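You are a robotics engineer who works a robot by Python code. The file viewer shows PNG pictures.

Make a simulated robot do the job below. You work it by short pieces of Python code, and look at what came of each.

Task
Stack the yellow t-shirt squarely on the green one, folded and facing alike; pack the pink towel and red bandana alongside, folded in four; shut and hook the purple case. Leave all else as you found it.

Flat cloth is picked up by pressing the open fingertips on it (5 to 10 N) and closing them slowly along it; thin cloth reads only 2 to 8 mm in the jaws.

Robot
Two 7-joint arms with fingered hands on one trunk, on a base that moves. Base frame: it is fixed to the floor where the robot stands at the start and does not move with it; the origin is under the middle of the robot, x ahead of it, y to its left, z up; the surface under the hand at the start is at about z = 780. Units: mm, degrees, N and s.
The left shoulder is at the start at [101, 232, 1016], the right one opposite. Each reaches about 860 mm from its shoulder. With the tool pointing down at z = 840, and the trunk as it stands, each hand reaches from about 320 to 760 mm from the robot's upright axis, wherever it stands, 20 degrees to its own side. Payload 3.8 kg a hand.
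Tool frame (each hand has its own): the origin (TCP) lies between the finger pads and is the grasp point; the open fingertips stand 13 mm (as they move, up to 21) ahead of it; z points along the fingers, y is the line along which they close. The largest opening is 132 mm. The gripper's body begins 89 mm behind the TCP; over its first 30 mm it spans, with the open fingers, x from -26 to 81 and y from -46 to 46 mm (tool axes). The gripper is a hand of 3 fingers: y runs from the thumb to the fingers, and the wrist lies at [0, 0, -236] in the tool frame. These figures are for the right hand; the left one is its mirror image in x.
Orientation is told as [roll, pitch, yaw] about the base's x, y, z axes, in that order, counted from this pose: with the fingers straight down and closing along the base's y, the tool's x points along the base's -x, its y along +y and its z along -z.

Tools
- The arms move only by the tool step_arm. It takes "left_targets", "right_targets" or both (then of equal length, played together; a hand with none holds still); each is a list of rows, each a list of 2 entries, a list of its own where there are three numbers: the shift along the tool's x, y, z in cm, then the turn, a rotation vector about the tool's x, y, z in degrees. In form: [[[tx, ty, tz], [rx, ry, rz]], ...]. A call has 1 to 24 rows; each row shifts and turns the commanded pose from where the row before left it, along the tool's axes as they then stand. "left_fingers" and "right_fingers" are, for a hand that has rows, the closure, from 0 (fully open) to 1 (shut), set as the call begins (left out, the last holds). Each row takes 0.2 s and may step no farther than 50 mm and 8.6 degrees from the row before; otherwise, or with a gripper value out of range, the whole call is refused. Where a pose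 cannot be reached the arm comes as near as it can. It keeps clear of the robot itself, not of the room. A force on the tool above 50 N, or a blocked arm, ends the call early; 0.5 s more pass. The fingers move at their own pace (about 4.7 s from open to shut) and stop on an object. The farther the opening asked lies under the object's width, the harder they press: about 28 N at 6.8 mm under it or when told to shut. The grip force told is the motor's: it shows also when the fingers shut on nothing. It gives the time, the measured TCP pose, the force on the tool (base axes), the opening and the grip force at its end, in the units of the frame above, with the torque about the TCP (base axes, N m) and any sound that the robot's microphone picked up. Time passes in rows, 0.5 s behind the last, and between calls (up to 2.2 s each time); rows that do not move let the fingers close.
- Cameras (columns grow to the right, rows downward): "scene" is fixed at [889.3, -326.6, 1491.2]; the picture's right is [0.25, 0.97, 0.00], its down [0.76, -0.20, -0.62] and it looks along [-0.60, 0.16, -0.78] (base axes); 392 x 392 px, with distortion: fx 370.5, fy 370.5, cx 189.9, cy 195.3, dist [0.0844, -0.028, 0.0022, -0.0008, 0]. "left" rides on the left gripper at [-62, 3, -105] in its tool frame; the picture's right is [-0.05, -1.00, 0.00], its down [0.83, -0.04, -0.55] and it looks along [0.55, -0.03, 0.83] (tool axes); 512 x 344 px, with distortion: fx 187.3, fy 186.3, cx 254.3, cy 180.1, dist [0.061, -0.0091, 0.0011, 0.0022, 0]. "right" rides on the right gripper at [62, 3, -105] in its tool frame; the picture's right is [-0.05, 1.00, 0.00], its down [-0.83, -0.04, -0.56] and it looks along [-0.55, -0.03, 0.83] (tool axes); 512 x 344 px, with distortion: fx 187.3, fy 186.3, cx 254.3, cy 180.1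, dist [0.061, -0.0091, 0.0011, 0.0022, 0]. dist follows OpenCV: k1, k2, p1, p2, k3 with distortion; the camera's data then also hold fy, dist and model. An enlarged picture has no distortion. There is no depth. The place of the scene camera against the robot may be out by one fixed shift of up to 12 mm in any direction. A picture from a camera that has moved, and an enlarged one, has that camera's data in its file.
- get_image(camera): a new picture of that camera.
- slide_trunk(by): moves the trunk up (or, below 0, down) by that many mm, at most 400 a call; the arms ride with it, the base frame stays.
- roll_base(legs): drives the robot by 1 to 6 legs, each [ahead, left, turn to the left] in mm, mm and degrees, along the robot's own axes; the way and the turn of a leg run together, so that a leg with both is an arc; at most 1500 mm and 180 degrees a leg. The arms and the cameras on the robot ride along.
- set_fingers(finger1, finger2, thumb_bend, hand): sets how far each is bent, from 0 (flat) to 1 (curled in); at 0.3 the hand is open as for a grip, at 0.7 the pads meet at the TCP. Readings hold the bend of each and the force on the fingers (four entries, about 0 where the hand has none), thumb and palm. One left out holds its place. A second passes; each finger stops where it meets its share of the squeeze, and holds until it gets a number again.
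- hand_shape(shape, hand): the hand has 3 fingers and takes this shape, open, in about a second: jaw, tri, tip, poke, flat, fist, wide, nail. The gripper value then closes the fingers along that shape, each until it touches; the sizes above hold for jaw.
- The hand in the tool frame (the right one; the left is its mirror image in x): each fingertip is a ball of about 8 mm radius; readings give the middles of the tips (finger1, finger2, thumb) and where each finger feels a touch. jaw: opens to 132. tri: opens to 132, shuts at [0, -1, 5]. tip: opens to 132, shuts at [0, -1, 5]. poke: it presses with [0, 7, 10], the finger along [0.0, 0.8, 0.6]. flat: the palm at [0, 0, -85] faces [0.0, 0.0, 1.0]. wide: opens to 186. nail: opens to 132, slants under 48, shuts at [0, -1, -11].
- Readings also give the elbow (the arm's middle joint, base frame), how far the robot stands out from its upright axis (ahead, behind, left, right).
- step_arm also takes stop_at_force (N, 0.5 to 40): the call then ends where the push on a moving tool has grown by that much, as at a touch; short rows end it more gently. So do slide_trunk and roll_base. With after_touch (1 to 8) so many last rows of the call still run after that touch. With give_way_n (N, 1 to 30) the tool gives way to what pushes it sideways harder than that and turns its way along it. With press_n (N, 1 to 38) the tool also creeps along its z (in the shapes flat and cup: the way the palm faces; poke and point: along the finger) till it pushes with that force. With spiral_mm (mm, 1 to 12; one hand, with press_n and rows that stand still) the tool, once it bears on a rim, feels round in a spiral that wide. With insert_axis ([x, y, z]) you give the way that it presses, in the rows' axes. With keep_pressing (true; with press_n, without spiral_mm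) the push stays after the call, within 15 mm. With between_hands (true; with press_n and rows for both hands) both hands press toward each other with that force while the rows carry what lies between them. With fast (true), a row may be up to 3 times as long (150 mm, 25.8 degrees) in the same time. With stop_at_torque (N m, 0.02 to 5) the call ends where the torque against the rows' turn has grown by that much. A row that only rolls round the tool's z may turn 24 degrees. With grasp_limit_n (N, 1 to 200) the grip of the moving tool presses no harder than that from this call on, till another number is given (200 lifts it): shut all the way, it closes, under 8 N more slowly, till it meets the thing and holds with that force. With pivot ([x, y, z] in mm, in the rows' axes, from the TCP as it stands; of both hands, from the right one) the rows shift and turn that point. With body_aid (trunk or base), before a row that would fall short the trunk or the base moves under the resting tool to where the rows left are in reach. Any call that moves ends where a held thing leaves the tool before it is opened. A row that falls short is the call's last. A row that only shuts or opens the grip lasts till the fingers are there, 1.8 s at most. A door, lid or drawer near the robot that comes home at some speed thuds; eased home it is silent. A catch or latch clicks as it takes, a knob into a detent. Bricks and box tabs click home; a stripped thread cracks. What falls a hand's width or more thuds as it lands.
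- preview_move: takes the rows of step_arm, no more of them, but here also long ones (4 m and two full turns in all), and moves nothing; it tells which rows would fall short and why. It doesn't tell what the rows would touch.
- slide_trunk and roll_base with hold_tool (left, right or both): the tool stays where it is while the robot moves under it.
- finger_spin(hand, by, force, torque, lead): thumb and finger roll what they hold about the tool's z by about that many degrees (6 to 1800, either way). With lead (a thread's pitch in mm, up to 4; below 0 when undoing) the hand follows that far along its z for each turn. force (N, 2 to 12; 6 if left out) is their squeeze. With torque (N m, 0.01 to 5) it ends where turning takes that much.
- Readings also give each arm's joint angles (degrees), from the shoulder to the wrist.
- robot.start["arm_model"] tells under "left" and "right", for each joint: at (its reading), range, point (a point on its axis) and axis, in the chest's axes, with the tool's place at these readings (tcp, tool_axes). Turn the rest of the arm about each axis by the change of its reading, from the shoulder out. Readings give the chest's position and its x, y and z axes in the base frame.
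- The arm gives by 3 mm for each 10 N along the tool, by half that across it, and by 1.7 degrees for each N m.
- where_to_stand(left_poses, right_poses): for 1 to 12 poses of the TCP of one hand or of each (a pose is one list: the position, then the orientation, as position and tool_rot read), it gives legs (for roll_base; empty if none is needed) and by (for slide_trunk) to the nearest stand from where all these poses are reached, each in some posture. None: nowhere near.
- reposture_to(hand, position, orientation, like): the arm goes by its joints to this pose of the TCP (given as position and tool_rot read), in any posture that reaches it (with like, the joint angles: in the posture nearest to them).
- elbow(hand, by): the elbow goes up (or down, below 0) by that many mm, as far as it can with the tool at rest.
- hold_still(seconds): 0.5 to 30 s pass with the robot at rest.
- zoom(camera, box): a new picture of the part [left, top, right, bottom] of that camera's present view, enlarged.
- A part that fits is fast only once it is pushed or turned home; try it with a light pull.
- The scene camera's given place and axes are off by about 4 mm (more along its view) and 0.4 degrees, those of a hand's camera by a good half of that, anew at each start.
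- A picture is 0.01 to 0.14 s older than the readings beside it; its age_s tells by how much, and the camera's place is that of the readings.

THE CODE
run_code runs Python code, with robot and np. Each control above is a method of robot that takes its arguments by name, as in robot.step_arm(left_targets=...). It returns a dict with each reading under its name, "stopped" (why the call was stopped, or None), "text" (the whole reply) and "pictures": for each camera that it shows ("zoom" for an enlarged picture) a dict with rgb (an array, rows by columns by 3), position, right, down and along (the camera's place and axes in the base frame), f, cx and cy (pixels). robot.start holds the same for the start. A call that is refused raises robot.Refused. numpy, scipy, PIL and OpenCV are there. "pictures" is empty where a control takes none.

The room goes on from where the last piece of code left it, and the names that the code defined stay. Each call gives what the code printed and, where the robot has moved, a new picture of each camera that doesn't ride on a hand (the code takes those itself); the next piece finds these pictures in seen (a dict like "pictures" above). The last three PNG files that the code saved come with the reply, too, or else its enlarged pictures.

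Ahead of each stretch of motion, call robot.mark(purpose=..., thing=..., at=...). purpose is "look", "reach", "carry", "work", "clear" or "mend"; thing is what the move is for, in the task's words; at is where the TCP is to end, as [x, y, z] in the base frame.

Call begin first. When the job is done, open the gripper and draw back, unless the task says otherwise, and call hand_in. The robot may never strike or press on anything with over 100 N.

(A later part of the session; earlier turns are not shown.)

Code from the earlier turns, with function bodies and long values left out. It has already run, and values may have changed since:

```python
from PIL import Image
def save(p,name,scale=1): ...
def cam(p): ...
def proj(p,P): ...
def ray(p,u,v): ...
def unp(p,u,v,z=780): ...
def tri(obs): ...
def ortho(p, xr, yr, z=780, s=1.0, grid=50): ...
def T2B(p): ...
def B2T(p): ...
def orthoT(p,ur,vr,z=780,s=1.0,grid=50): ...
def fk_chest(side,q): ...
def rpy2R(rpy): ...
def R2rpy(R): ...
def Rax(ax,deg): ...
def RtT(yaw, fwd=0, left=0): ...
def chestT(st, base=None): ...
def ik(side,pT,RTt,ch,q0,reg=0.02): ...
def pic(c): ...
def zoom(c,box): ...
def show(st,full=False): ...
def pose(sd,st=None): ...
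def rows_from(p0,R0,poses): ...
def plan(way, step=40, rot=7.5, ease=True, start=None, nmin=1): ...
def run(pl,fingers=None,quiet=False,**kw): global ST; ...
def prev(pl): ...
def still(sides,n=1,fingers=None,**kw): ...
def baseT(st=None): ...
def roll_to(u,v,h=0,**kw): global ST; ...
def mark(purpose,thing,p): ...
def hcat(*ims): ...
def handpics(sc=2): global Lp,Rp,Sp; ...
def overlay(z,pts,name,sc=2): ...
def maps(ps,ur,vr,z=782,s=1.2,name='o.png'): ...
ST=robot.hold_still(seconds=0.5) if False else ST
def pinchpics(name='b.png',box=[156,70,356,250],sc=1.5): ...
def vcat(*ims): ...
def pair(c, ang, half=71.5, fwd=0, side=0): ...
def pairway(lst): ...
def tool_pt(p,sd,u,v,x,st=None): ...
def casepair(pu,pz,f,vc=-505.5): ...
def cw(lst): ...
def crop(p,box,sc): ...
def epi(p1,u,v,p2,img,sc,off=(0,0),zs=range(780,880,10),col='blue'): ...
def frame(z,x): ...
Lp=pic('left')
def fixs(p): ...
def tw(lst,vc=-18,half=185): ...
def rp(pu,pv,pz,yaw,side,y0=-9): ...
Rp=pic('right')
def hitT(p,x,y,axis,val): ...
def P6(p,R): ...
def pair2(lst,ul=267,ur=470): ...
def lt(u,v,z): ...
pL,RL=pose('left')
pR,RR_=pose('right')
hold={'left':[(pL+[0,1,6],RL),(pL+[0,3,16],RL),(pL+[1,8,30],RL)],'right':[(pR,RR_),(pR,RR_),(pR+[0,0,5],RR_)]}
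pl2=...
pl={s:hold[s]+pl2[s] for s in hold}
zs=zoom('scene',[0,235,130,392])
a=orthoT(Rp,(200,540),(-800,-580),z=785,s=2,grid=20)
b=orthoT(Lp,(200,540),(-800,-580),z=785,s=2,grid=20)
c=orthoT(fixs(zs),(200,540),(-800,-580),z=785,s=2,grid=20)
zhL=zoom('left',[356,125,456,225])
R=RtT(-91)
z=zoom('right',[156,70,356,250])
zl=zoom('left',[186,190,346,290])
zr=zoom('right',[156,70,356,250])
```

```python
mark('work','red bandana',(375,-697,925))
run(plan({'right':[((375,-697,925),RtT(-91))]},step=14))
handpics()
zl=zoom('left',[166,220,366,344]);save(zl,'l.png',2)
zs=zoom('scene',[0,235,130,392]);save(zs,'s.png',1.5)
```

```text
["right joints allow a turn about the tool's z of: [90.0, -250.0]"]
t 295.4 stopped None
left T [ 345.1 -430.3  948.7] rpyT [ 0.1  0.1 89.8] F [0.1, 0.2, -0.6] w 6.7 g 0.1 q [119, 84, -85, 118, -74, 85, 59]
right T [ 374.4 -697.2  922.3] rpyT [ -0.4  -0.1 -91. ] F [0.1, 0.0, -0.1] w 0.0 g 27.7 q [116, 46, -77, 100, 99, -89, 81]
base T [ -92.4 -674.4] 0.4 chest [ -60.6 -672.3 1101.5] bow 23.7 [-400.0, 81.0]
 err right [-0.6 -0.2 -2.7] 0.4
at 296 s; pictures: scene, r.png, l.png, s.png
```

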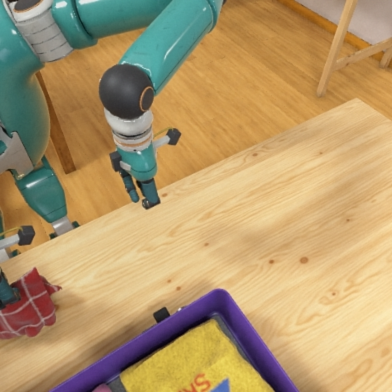

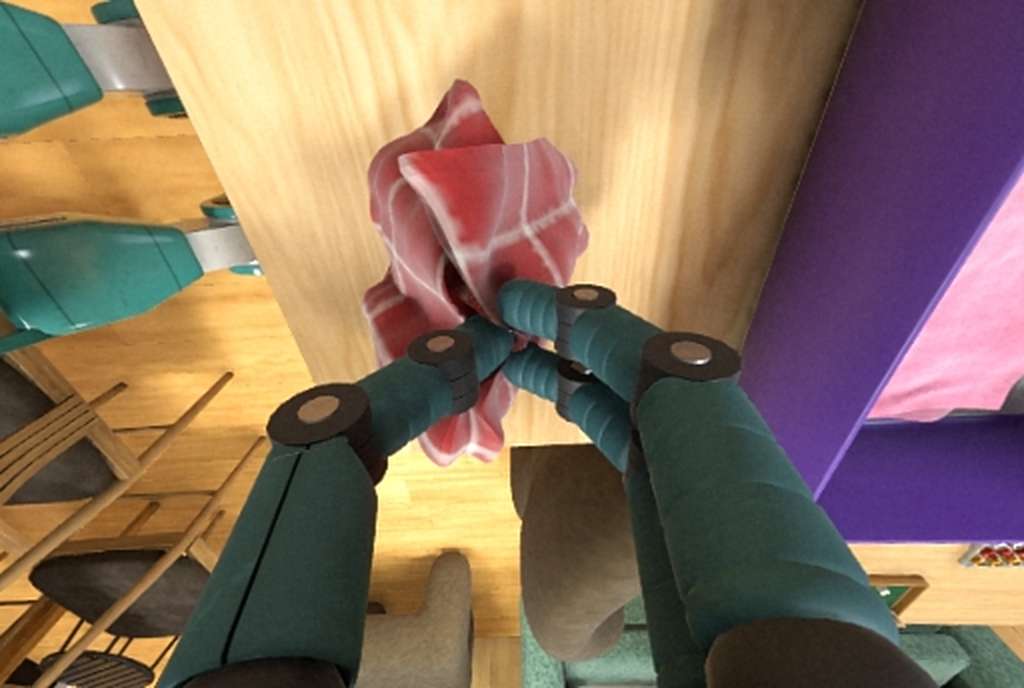

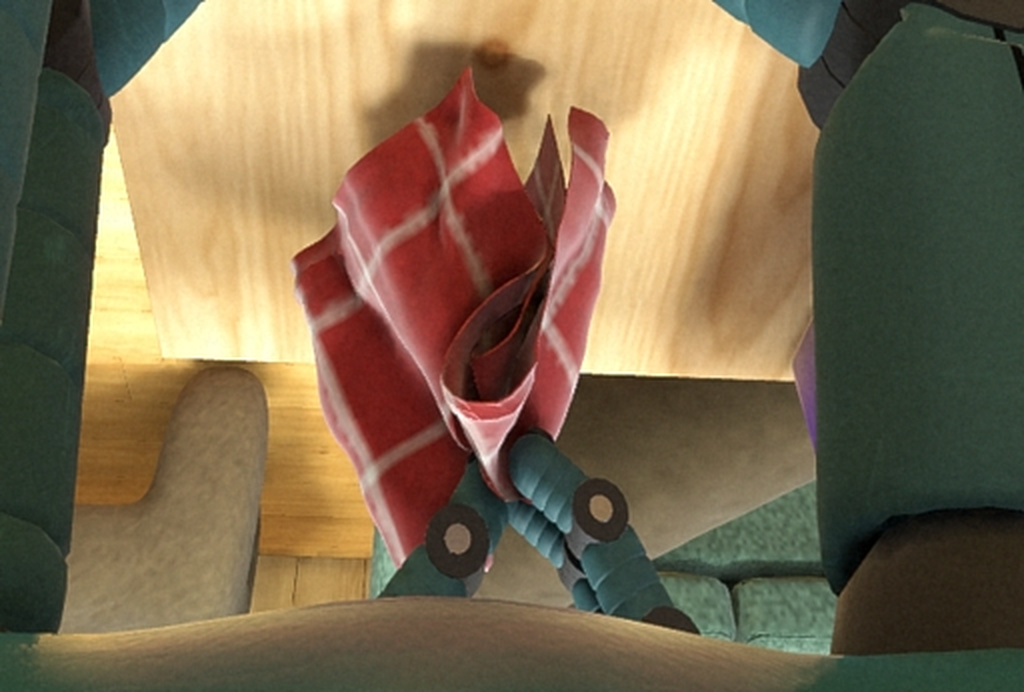

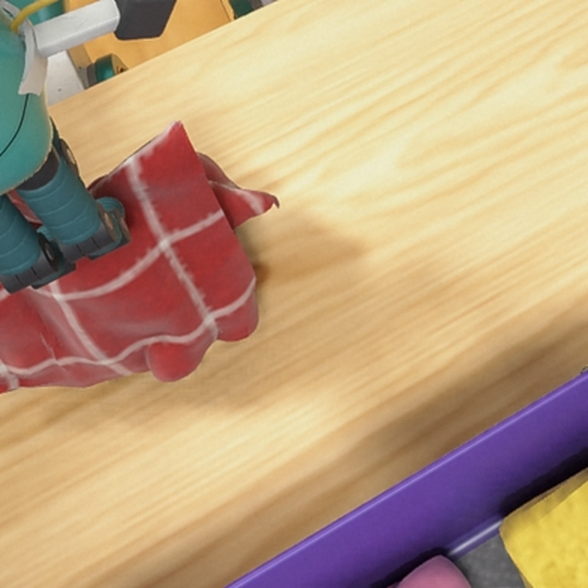

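```python
mark('carry','red bandana',(640,-745,1035))
pl=plan({'right':[((400,-740,985),RtT(-60,2)),((462,-858,1035),RtT(0,8))]},step=26,rot=6);prev(pl)
run(pl)
roll_to(82,-562,0)
handpics()
zl=zoom('left',[226,200,406,344]);save(zl,'l.png',1.3)
```

```text
17 rows: every row is in reach
right fingertips at the last pose, as now bent (base frame): [[681.0, -683.0, 1029.0], [703.0, -676.0, 1032.0], [695.0, -691.0, 1031.0]]
["right joints allow a turn about the tool's z of: [210.0, -130.0]"]
t 299.8 stopped None
left T [ 345.1 -430.1  948.7] rpyT [ 0.1  0.1 89.8] F [-0.3, 0.0, -1.0] w 6.7 g 0.0 q [119, 84, -85, 118, -74, 85, 59]
right T [ 462.5 -857.5 1035.5] rpyT [-0.3 -8.5  0.2] F [-0.2, -0.2, 0.1] w 0.0 g 27.9 q [117, 65, -66, 93, 97, -100, -34]
base T [ -92.4 -674.4] 0.4 chest [ -60.3 -672.2 1101.1] bow 23.8 [-400.0, 81.0]
 err right [0.5 0.5 0.5] 0.6
t 301.8 stopped None
left T [ 521.9 -322.1  948.3] rpyT [ 0.2  0.1 89.7] F [0.0, -0.1, -0.9] w 6.7 g 0.0 q [119, 84, -85, 118, -74, 85, 59]
right T [ 638.  -749.5 1034.6] rpyT [-0.3 -8.5 -0.1] F [0.4, 0.1, -0.2] w 0.0 g 28.2 q [117, 65, -66, 93, 97, -99, -34]
base T [  81.8 -562.6] 0.2 chest [ 115.9 -563.  1100.8] bow 23.8 [-400.0, 82.0]
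at 303 s; pictures: scene, r.png, l.png
```

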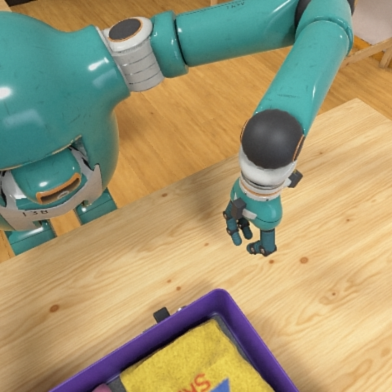

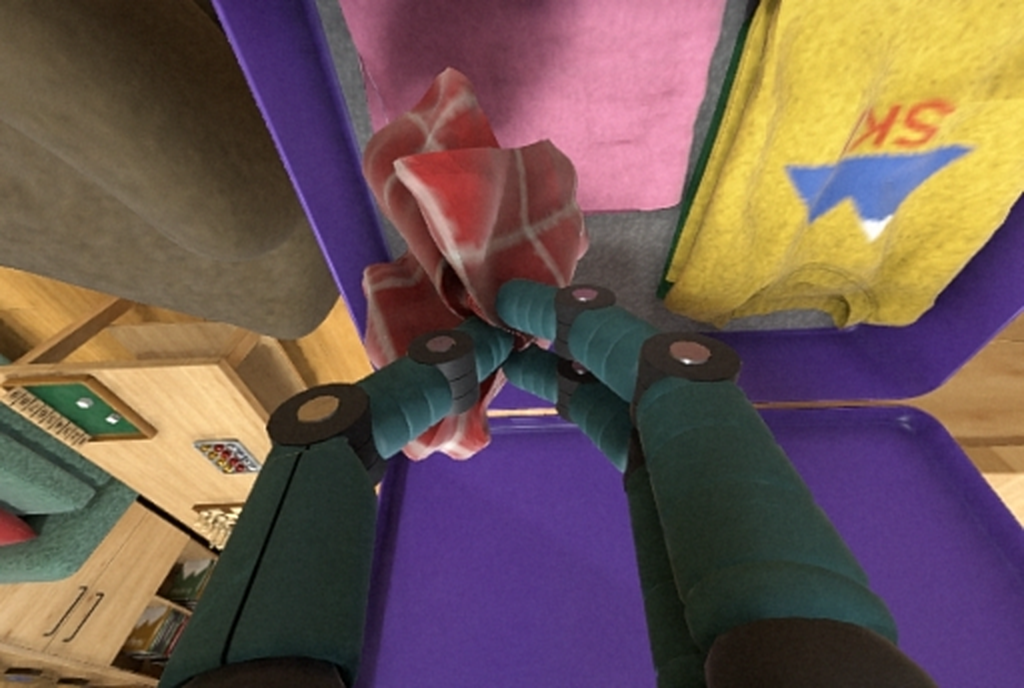

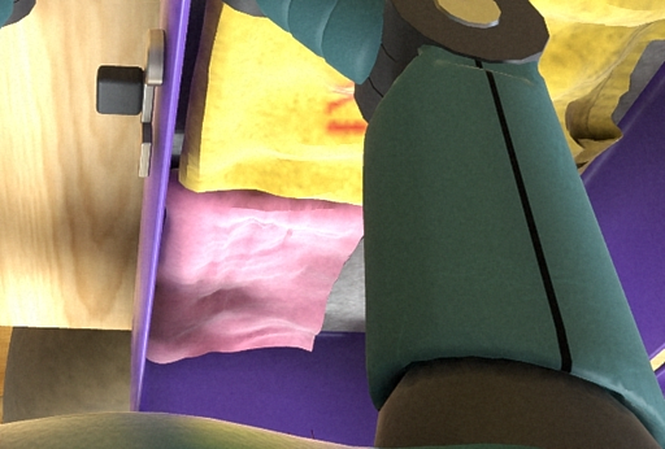

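```python
mark('carry','red bandana',(763,-795,930))
pL,RL=pose('left')
pl=plan({'right':[((720,-775,1020),RtT(0,8,-2)),((757,-790,975),RtT(0,7,-4)),((763,-795,930),RtT(0,6,-5))]},step=20);prev(pl)
pl['left']=[(pL,RL)]*len(pl['right'])
run(pl,fingers={'left':0.45})
handpics()
zl=zoom('left',[256,220,436,344]);save(zl,'l.png',1.6)
a=orthoT(Rp,(640,880),(-900,-580),z=787,s=2.5,grid=20);a.save('o.png')
```

```text
11 rows: every row is in reach
right fingertips at the last pose, as now bent (base frame): [[950.0, -538.0, 924.0], [972.0, -529.0, 926.0], [964.0, -544.0, 927.0]]
["left joints allow a turn about the tool's z of: [230.0, -110.0]", "right joints allow a turn about the tool's z of: [230.0, -110.0]"]
t 305.5 stopped None
left T [ 521.8 -322.2  948.8] rpyT [ 0.1  0.1 89.7] F [-0.4, 0.0, -0.6] w 72.8 g 0.1 q [119, 84, -85, 118, -74, 85, 59]
right T [ 763.  -795.   930.1] rpyT [-5.  -6.2  0.3] F [0.1, -0.1, -0.2] w 0.0 g 28.2 q [111, 49, -73, 55, 86, -92, -60]
base T [  82.2 -562.4] 0.2 chest [ 115.5 -563.1 1101. ] bow 23.8 [-400.0, 82.0]
 err right [-0.  -0.   0.1] 0.3
 err left [-0.2 -0.2  0.5] 0.1
at 306 s; pictures: scene, r.png, l.png, o.png
```

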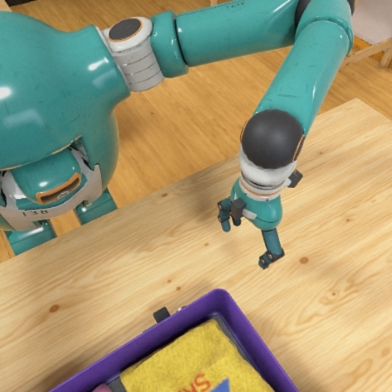

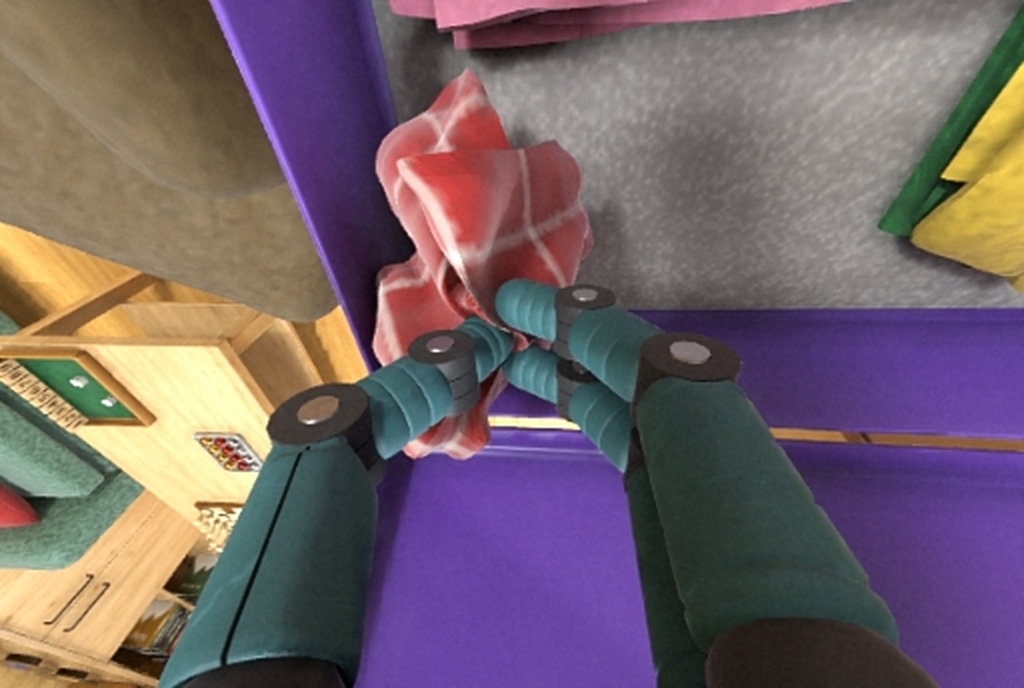

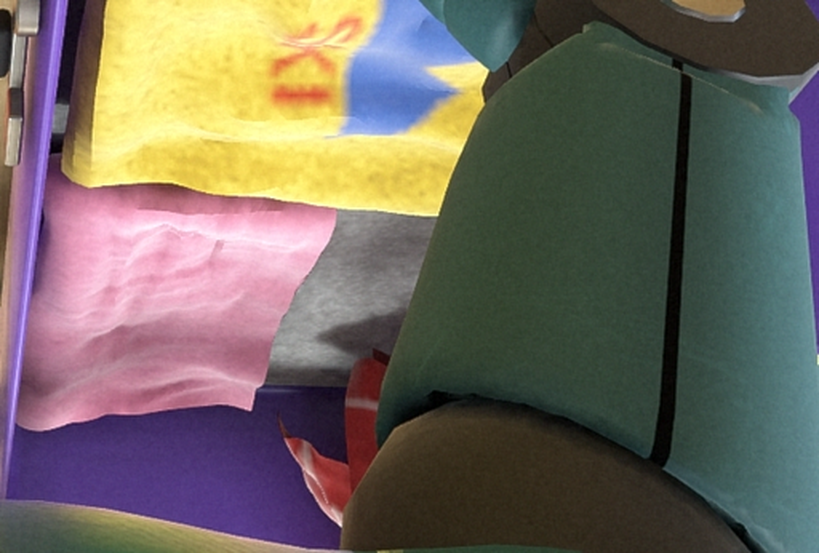

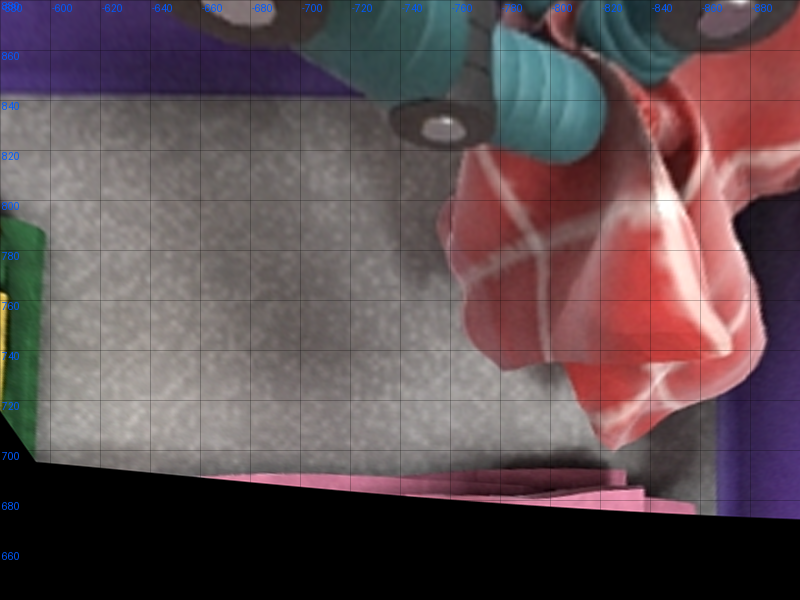

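```python
mark('carry','red bandana',(762,-652,807))
way=[((763,-787,910),RtT(0,6,-6)),((763,-750,901),RtT(0,6,-9)),((762,-715,887),RtT(0,6,-13)),((762,-685,857),RtT(0,5,-16)),((762,-662,825),RtT(0,5,-13)),((762,-652,808),RtT(0,4,-10))]
pl=plan({'right':way},step=13);prev(pl)
run(pl)
handpics()
zl=zoom('left',[256,220,436,344]);save(zl,'l.png',1.6)
a=orthoT(Rp,(640,880),(-900,-580),z=790,s=2.5,grid=20);a.save('o.png')
```

```text
17 rows: every row is in reach
right fingertips at the last pose, as now bent (base frame): [[906.0, -402.0, 802.0], [928.0, -394.0, 803.0], [920.0, -409.0, 806.0]]
["right joints allow a turn about the tool's z of: [230.0, -110.0]"]
t 309.7 stopped None
left T [ 521.9 -322.3  948.7] rpyT [ 0.1  0.1 89.7] F [-0.4, 0.0, -0.4] w 72.8 g 0.0 q [119, 84, -85, 118, -74, 85, 59]
right T [ 760.4 -651.7  808. ] rpyT [-10.   -3.8   0.9] F [0.5, 0.3, 0.8] w 0.0 g 28.1 q [108, 19, -75, 29, 78, -86, -57]
base T [  82.2 -562.4] 0.2 chest [ 115.5 -563.1 1101. ] bow 23.8 [-400.0, 82.0]
 err right [-1.6  0.3  0. ] 0.2
at 310 s; pictures: scene, r.png, l.png, o.png
```

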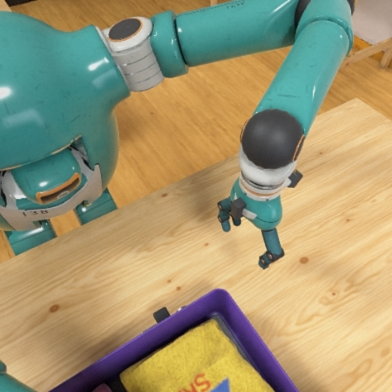

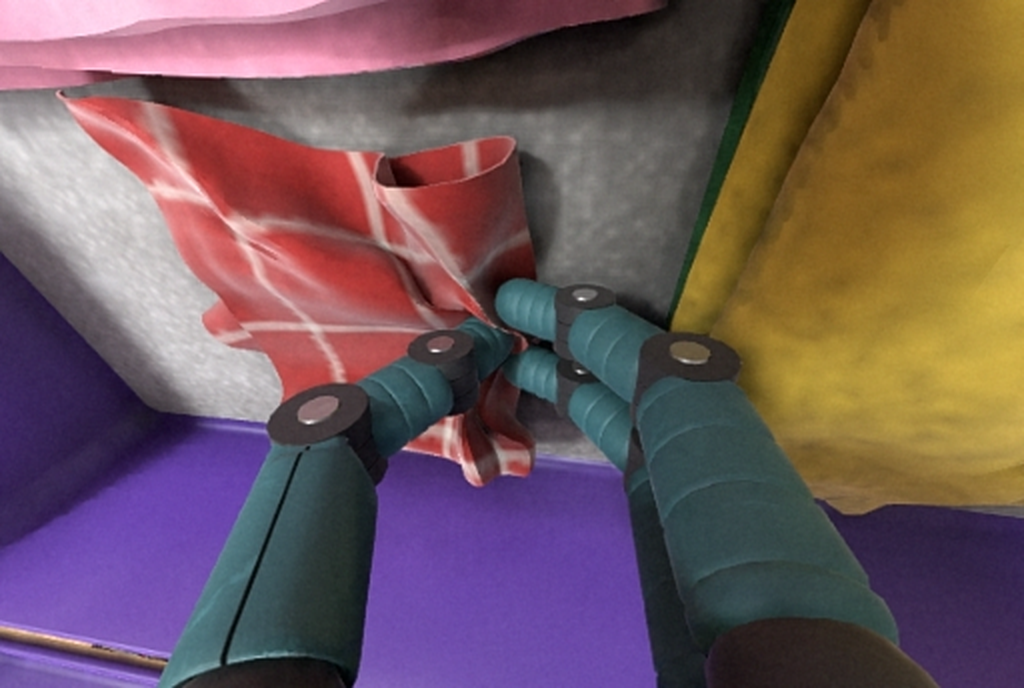

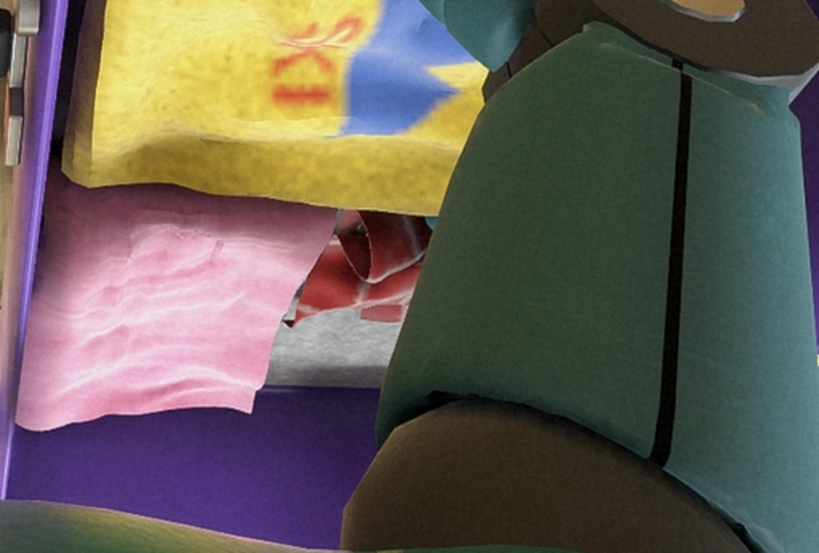

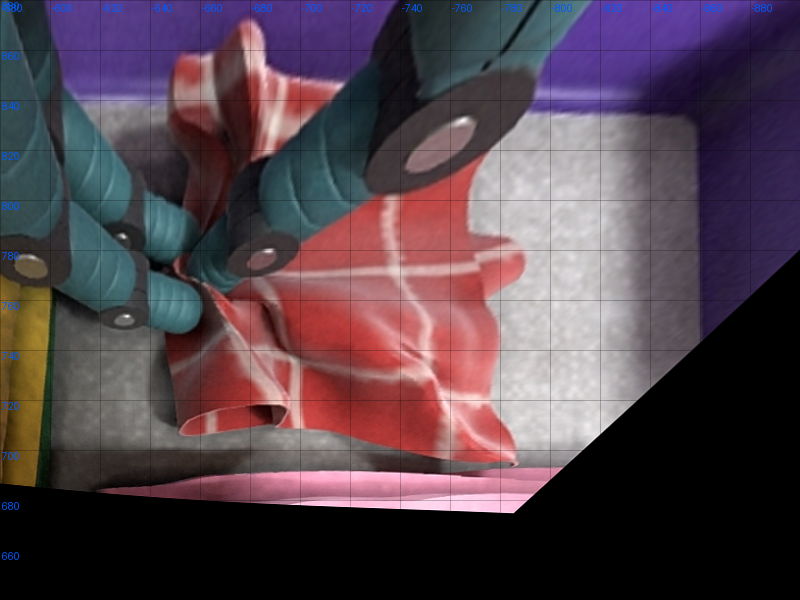

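```python
mark('clear','red bandana',(720,-660,930))
p0,R=pose('right')
R2=RtT(0,4,-6)
hold={'right':[(p0,R),(p0+[0,3,1],R),(p0+[0,9,2],R),(p0+[0,15,3],RtT(0,4,-8)),(p0+[0,20,5],R2)]}
pl2=plan({'right':[((759,-630,835),RtT(0,4,-4)),((745,-645,890),RtT(0,4,0)),((715,-680,930),RtT(0,4,0))]},step=26,start={'right':hold['right'][-1]})
pl={'right':hold['right']+pl2['right']};prev(pl)
run(pl,fingers={'right':0.83})
handpics()
zl=zoom('left',[256,220,436,344]);save(zl,'l.png',1.6)
a=orthoT(Rp,(640,880),(-900,-580),z=790,s=2.5,grid=20);a.save('o.png')
```

```text
12 rows: every row is in reach
right fingertips at the last pose, as now bent (base frame): [[870.0, -441.0, 925.0], [893.0, -433.0, 926.0], [885.0, -448.0, 927.0]]
["right joints allow a turn about the tool's z of: [210.0, -120.0]"]
t 313.9 stopped None
left T [ 521.8 -322.   948.6] rpyT [ 0.2  0.1 89.7] F [-0.2, -0.1, -0.6] w 72.8 g 0.0 q [119, 84, -85, 118, -74, 85, 59]
right T [ 714.9 -680.4  930.7] rpyT [-0.1 -4.1  0.1] F [0.3, -0.1, 0.0] w 22.1 g 0.1 q [111, 44, -68, 66, 88, -94, -43]
base T [  82.2 -562.4] 0.2 chest [ 115.6 -563.  1100.9] bow 23.8 [-400.0, 82.0]
 err right [-0.1 -0.4  0.7] 0.2
at 314 s; pictures: scene, r.png, l.png, o.png
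```

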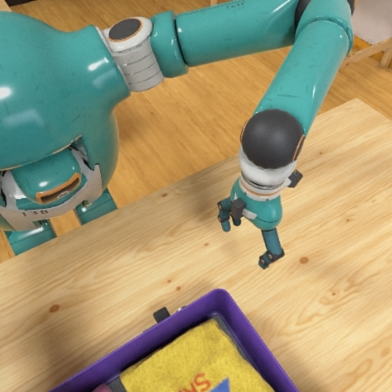

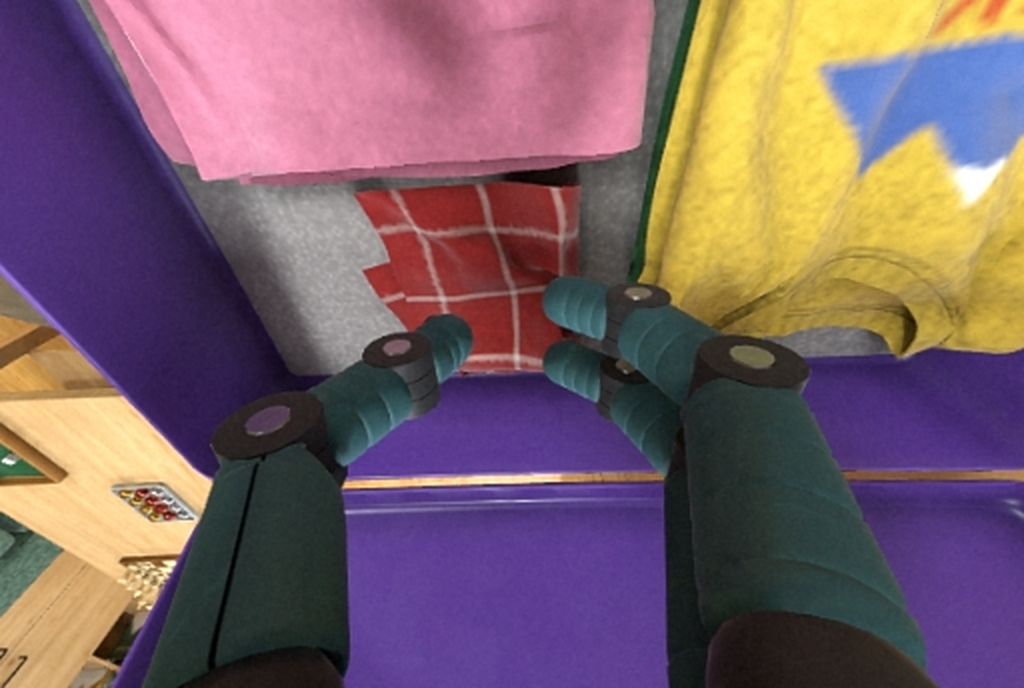

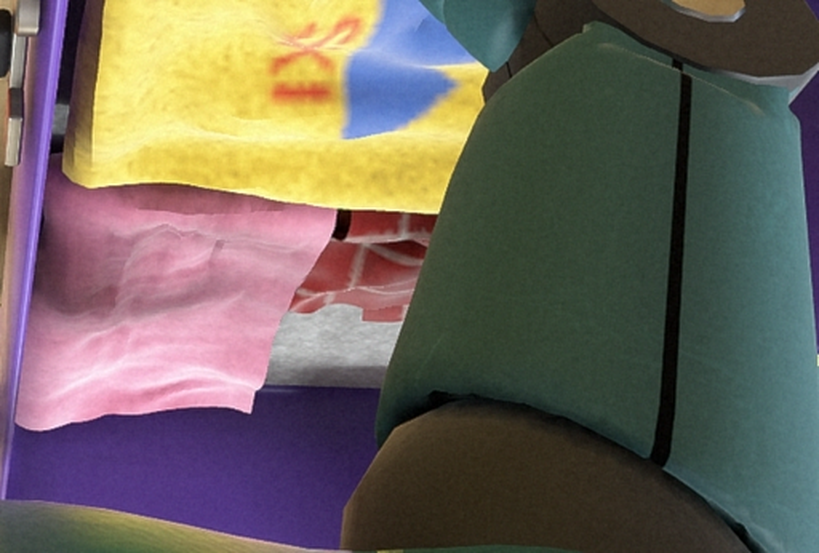

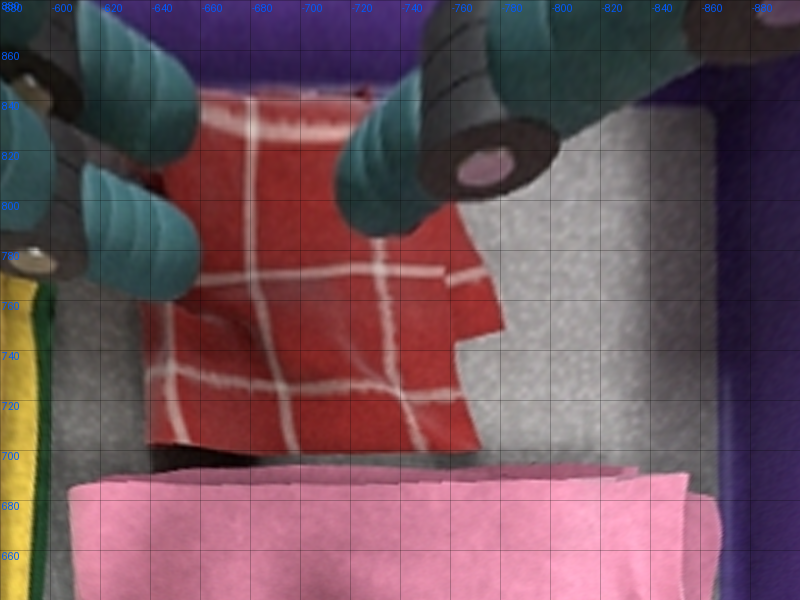

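```python
zr=zoom('right',[160,75,300,195]);save(zr,'b.png',2)
a=orthoT(zr,(680,860),(-820,-620),z=789,s=4.5,grid=20);a.save('o.png')
zl=zoom('left',[310,255,360,305]);save(zl,'l.png',1.6)
```

```text
at 314 s; pictures: b.png, o.png, l.png
```

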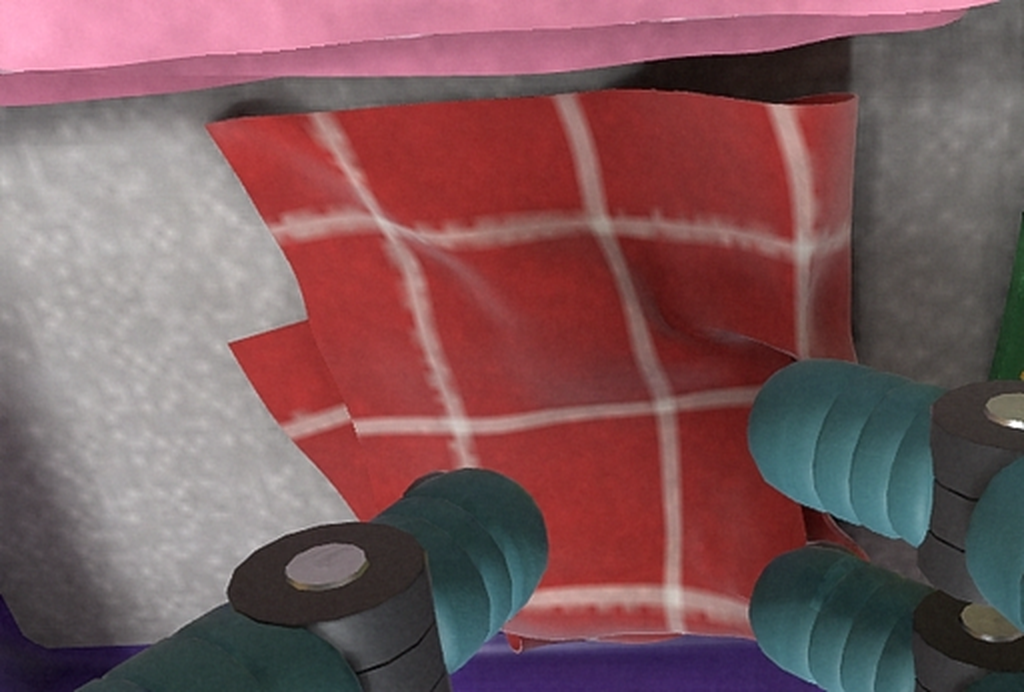

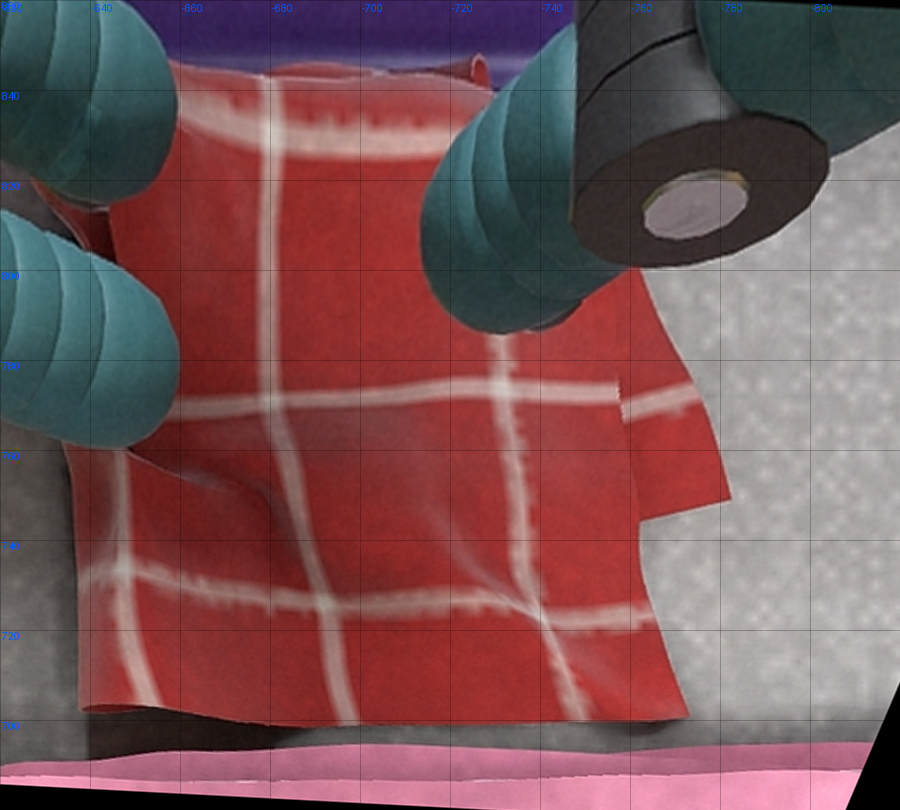

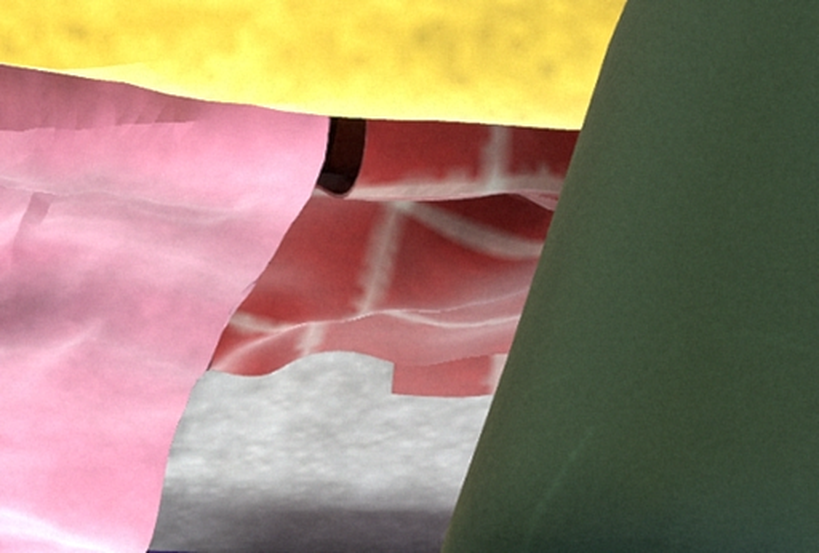

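```python
mark('mend','red bandana',(738,-772,800))
pl=plan({'right':[((728,-735,895),RtT(50,2,0)),((738,-771,835),RtT(93,0,0))]},step=22,rot=7.5);prev(pl)
run(pl,fingers={'right':0.655})
Rp=pic('right');save(Rp,'r.png',2)
p,R=pose('right');T=[p+R@np.array(t) for t in ST['right_fingertips']];print([t.round(1) for t in T])
zr=zoom('right',[156,40,356,220])
overlay(zr,[(t[0],t[1],789) for t in T],'b.png',2)
a=orthoT(Rp,(660,860),(-840,-620),z=789,s=4,grid=20);a.save('o.png')
```

```text
14 rows: every row is in reach
right fingertips at the last pose, as now bent (base frame): [[917.0, -539.0, 829.0], [909.0, -517.0, 830.0], [950.0, -515.0, 831.0]]
["right joints allow a turn about the tool's z of: [320.0, -20.0]"]
t 317.2 stopped None
left T [ 521.9 -322.3  948.8] rpyT [ 0.1  0.1 89.7] F [-0.1, -0.1, -0.7] w 72.8 g 0.0 q [119, 84, -85, 118, -74, 85, 59]
right T [ 737.9 -770.7  834.9] rpyT [ 0.2 -0.2 93.1] F [-0.2, -0.1, 0.1] w 45.1 g 0.0 q [102, 46, -71, 54, 88, -88, -152]
base T [  82.2 -562.4] 0.2 chest [ 115.4 -563.1 1101.2] bow 23.8 [-400.0, 82.0]
 err right [-0.1  0.3 -0.1] 0.3
[array([ 707.8, -784.3,  829.1]), array([ 706.5, -760.7,  829.9]), array([ 769.6, -769.2,  831.3])]
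at 317 s; pictures: scene, r.png, b.png, o.png
```

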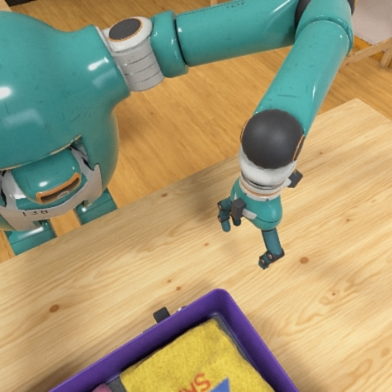

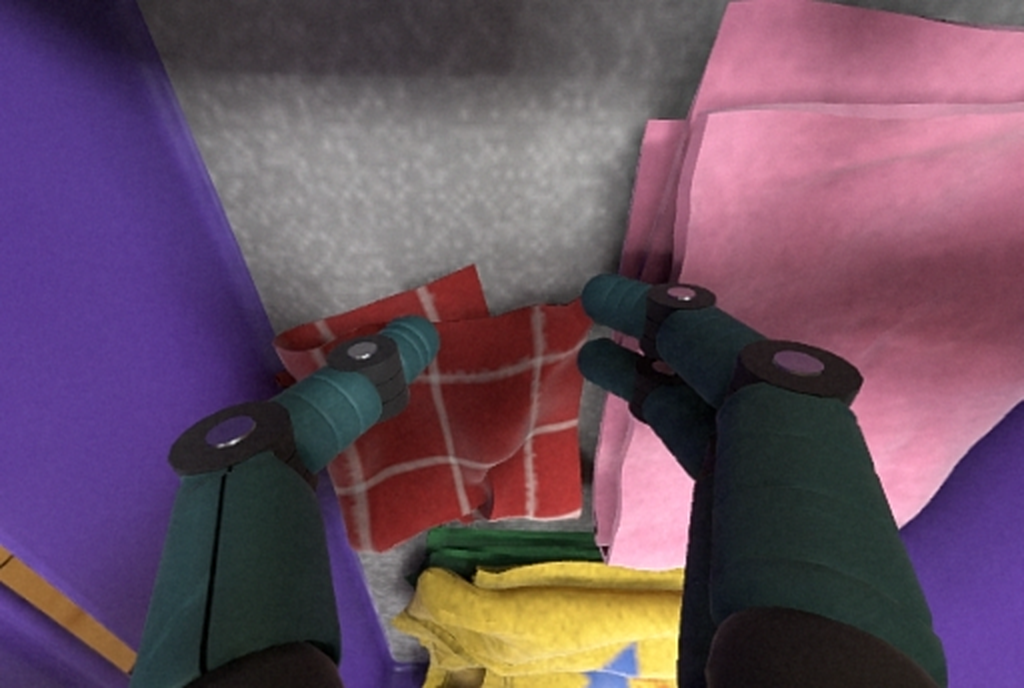

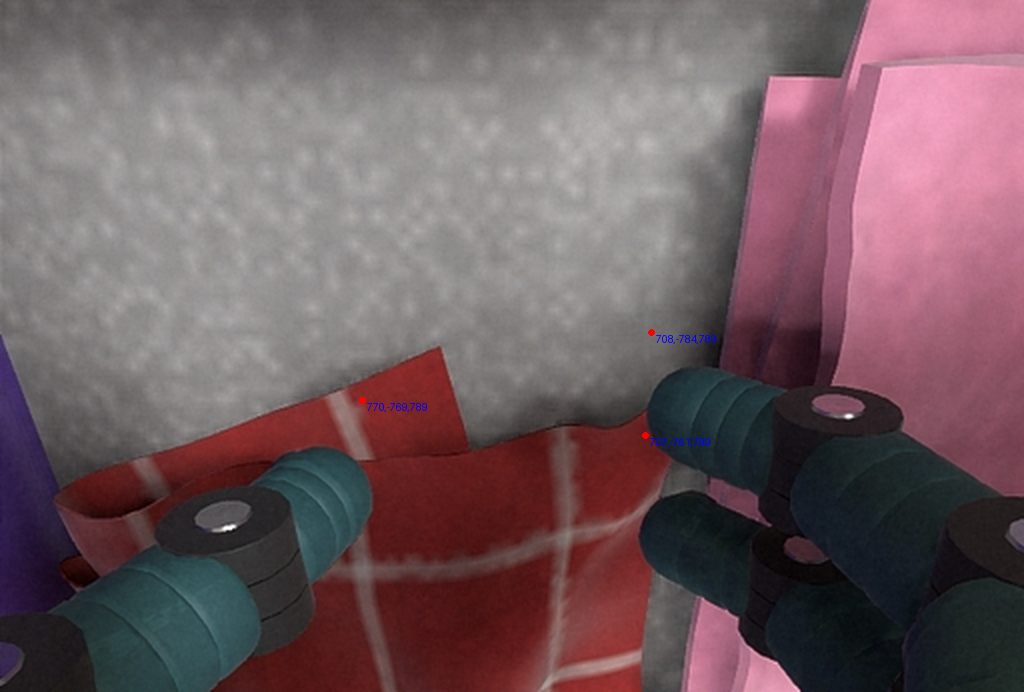

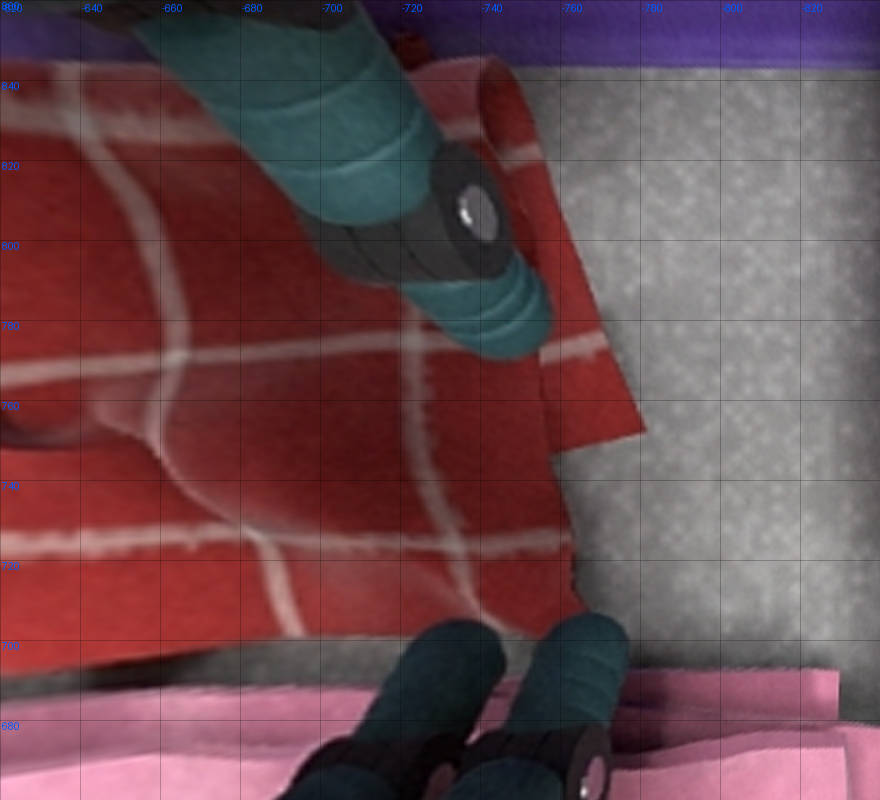

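```python
R=RtT(93)
run(plan({'right':[((739.5,-769,807),R)]},step=12),quiet=True)
still(['right'],n=6,press_n=4)
z=zoom('right',[156,70,356,250]);save(z,'b0.png',1.5)
still(['right'],n=6,fingers={'right':0.9},press_n=4)
z=zoom('right',[156,70,356,250]);save(z,'b.png',1.5)
Rp=pic('right');a=orthoT(Rp,(660,860),(-840,-620),z=789,s=4,grid=20);a.save('o.png')
```

```text
["right joints allow a turn about the tool's z of: [320.0, -20.0]"]
["right joints allow a turn about the tool's z of: [320.0, -20.0]"]
t 319.8 stopped None
left T [ 521.6 -322.2  948.6] rpyT [ 0.1  0.1 89.7] F [0.1, 0.0, -0.8] w 72.8 g 0.0 q [119, 84, -85, 118, -74, 85, 59]
right T [ 739.9 -769.4  802.7] rpyT [ 0.  0. 93.] F [-0.3, -0.8, 4.3] w 45.4 g 0.0 q [99, 43, -71, 52, 86, -85, -153]
base T [  82.2 -562.4] 0.2 chest [ 115.2 -563.2 1101.2] bow 23.8 [-400.0, 82.0]
 err right [ 0.3 -0.2 -4.5] 0.2
["right joints allow a turn about the tool's z of: [320.0, -20.0]", 'stopped in row 1 (right hand): the held thing left the tool; the commanded pose is now the measured one']
STOPPED stopped in row 1 (right hand): the held thing left the tool; the commanded pose is now the measured one
t 321.3 stopped stopped in row 1 (right hand): the held thing left the tool; the commanded pose is now the measured one
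left T [ 521.6 -322.1  948.8] rpyT [ 0.1  0.1 89.7] F [-0.3, -0.1, -0.6] w 72.8 g 0.1 q [119, 84, -85, 118, -74, 85, 59]
right T [ 740.  -769.6  801.9] rpyT [-0.3  0.1 93. ] F [0.3, -0.1, 4.7] w 13.7 g 0.2 q [99, 44, -71, 53, 86, -84, -152]
base T [  82.2 -562.4] 0.2 chest [ 115.1 -563.1 1101.2] bow 23.7 [-400.0, 81.0]
 err right [ 0.2 -0.2 -0.8] 0.3
at 321 s; pictures: scene, b0.png, b.png, o.png
```

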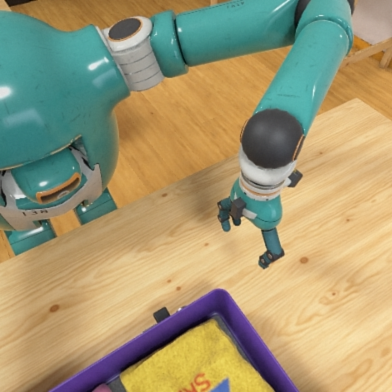

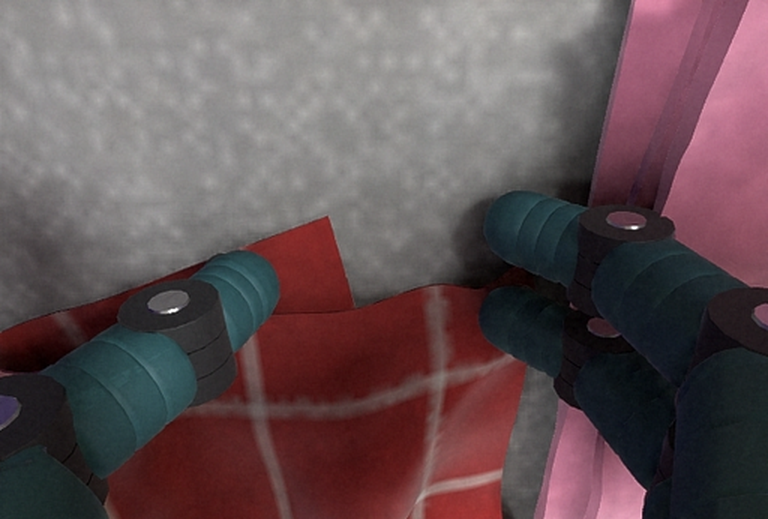

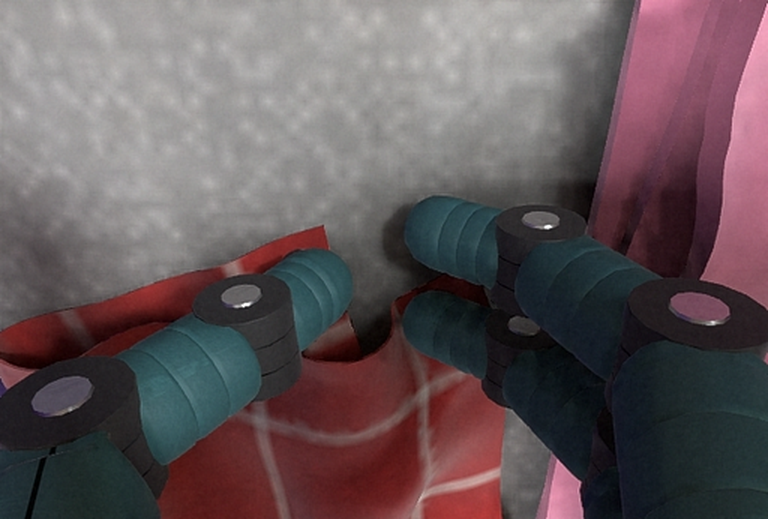

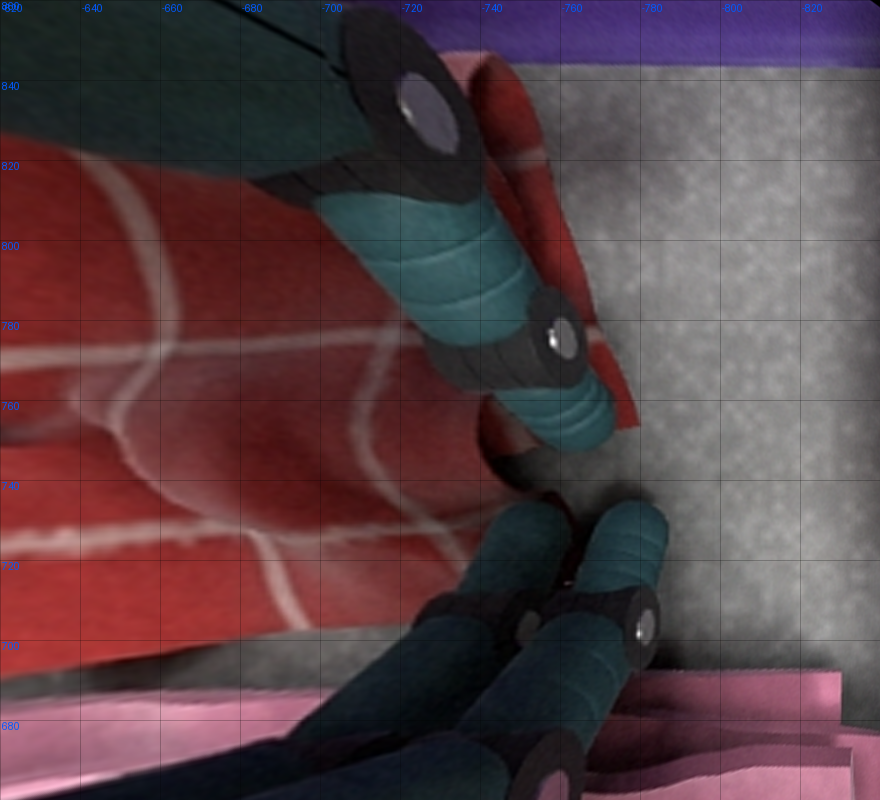

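```python
Rr=RtT(90,14,0);tipr=np.array(ST['right_fingertips'][1]);print(ST['right_fingertips'])
def rt(u,v,z): return (np.array([u,v,z])-Rr@tipr,Rr)
print([(Rr@np.array(t)).round(1) for t in ST['right_fingertips']])
mark('mend','red bandana',rt(724,-772,796)[0])
p0,R0_=pose('right')
run(plan({'right':[(p0+[2,-3,16],R0_),rt(756,-772,815),rt(763,-768,802)]},step=11),quiet=True)
still(['right'],n=5,press_n=4)
z0=(pose('right')[0]+Rr@tipr)[2];print(z0)
z=zoom('right',[156,70,356,250]);save(z,'b0.png',1.5)
run(plan({'right':[rt(745,-769,z0),rt(728,-772,z0)]},step=5),press_n=4)
z=zoom('right',[156,70,356,250]);save(z,'b.png',1.5)
Rp=pic('right');a=orthoT(Rp,(660,860),(-840,-620),z=789,s=4,grid=20);a.save('o.png')
```

```text
[[11.5, 13.8, 5.2], [-11.9, 12.5, 3.6], [-0.1, -15.1, 4.0]]
[array([-12.1, -11.5,  -8.4]), array([-11.3,  11.9,  -6.5]), array([15.6,  0.1, -0.2])]
["right joints allow a turn about the tool's z of: [320.0, -30.0]"]
["right joints allow a turn about the tool's z of: [360.0, -30.0]"]
t 324.6 stopped None
left T [ 521.6 -322.3  948.7] rpyT [ 0.1  0.1 89.7] F [-0.3, -0.2, -0.4] w 72.8 g 0.1 q [119, 84, -85, 118, -74, 85, 59]
right T [ 774.9 -779.5  803.9] rpyT [-13.8  -0.1  90.1] F [0.1, -0.6, 3.6] w 12.3 g 0.0 q [96, 48, -70, 62, 77, -73, -144]
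base T [  82.2 -562.4] 0.2 chest [ 115.2 -563.2 1101.2] bow 23.8 [-400.0, 81.0]
 err right [ 1.3  0.6 -2.4] 0.1
797.3829116904105
["right joints allow a turn about the tool's z of: [360.0, -30.0]"]
t 326.7 stopped None
left T [ 521.5 -322.1  948.8] rpyT [ 0.1  0.1 89.7] F [-0.4, 0.1, -0.9] w 72.8 g 0.1 q [119, 84, -85, 118, -74, 85, 59]
right T [ 741.3 -782.8  805.1] rpyT [-14.2  -0.1  90.1] F [1.7, 0.4, 7.0] w 12.6 g 0.1 q [94, 55, -69, 75, 76, -74, -137]
base T [  82.2 -562.4] 0.2 chest [ 115.  -563.  1101.2] bow 23.7 [-400.0, 81.0]
 err right [2.1 1.1 1.2] 0.2
at 327 s; pictures: scene, b0.png, b.png, o.png
```

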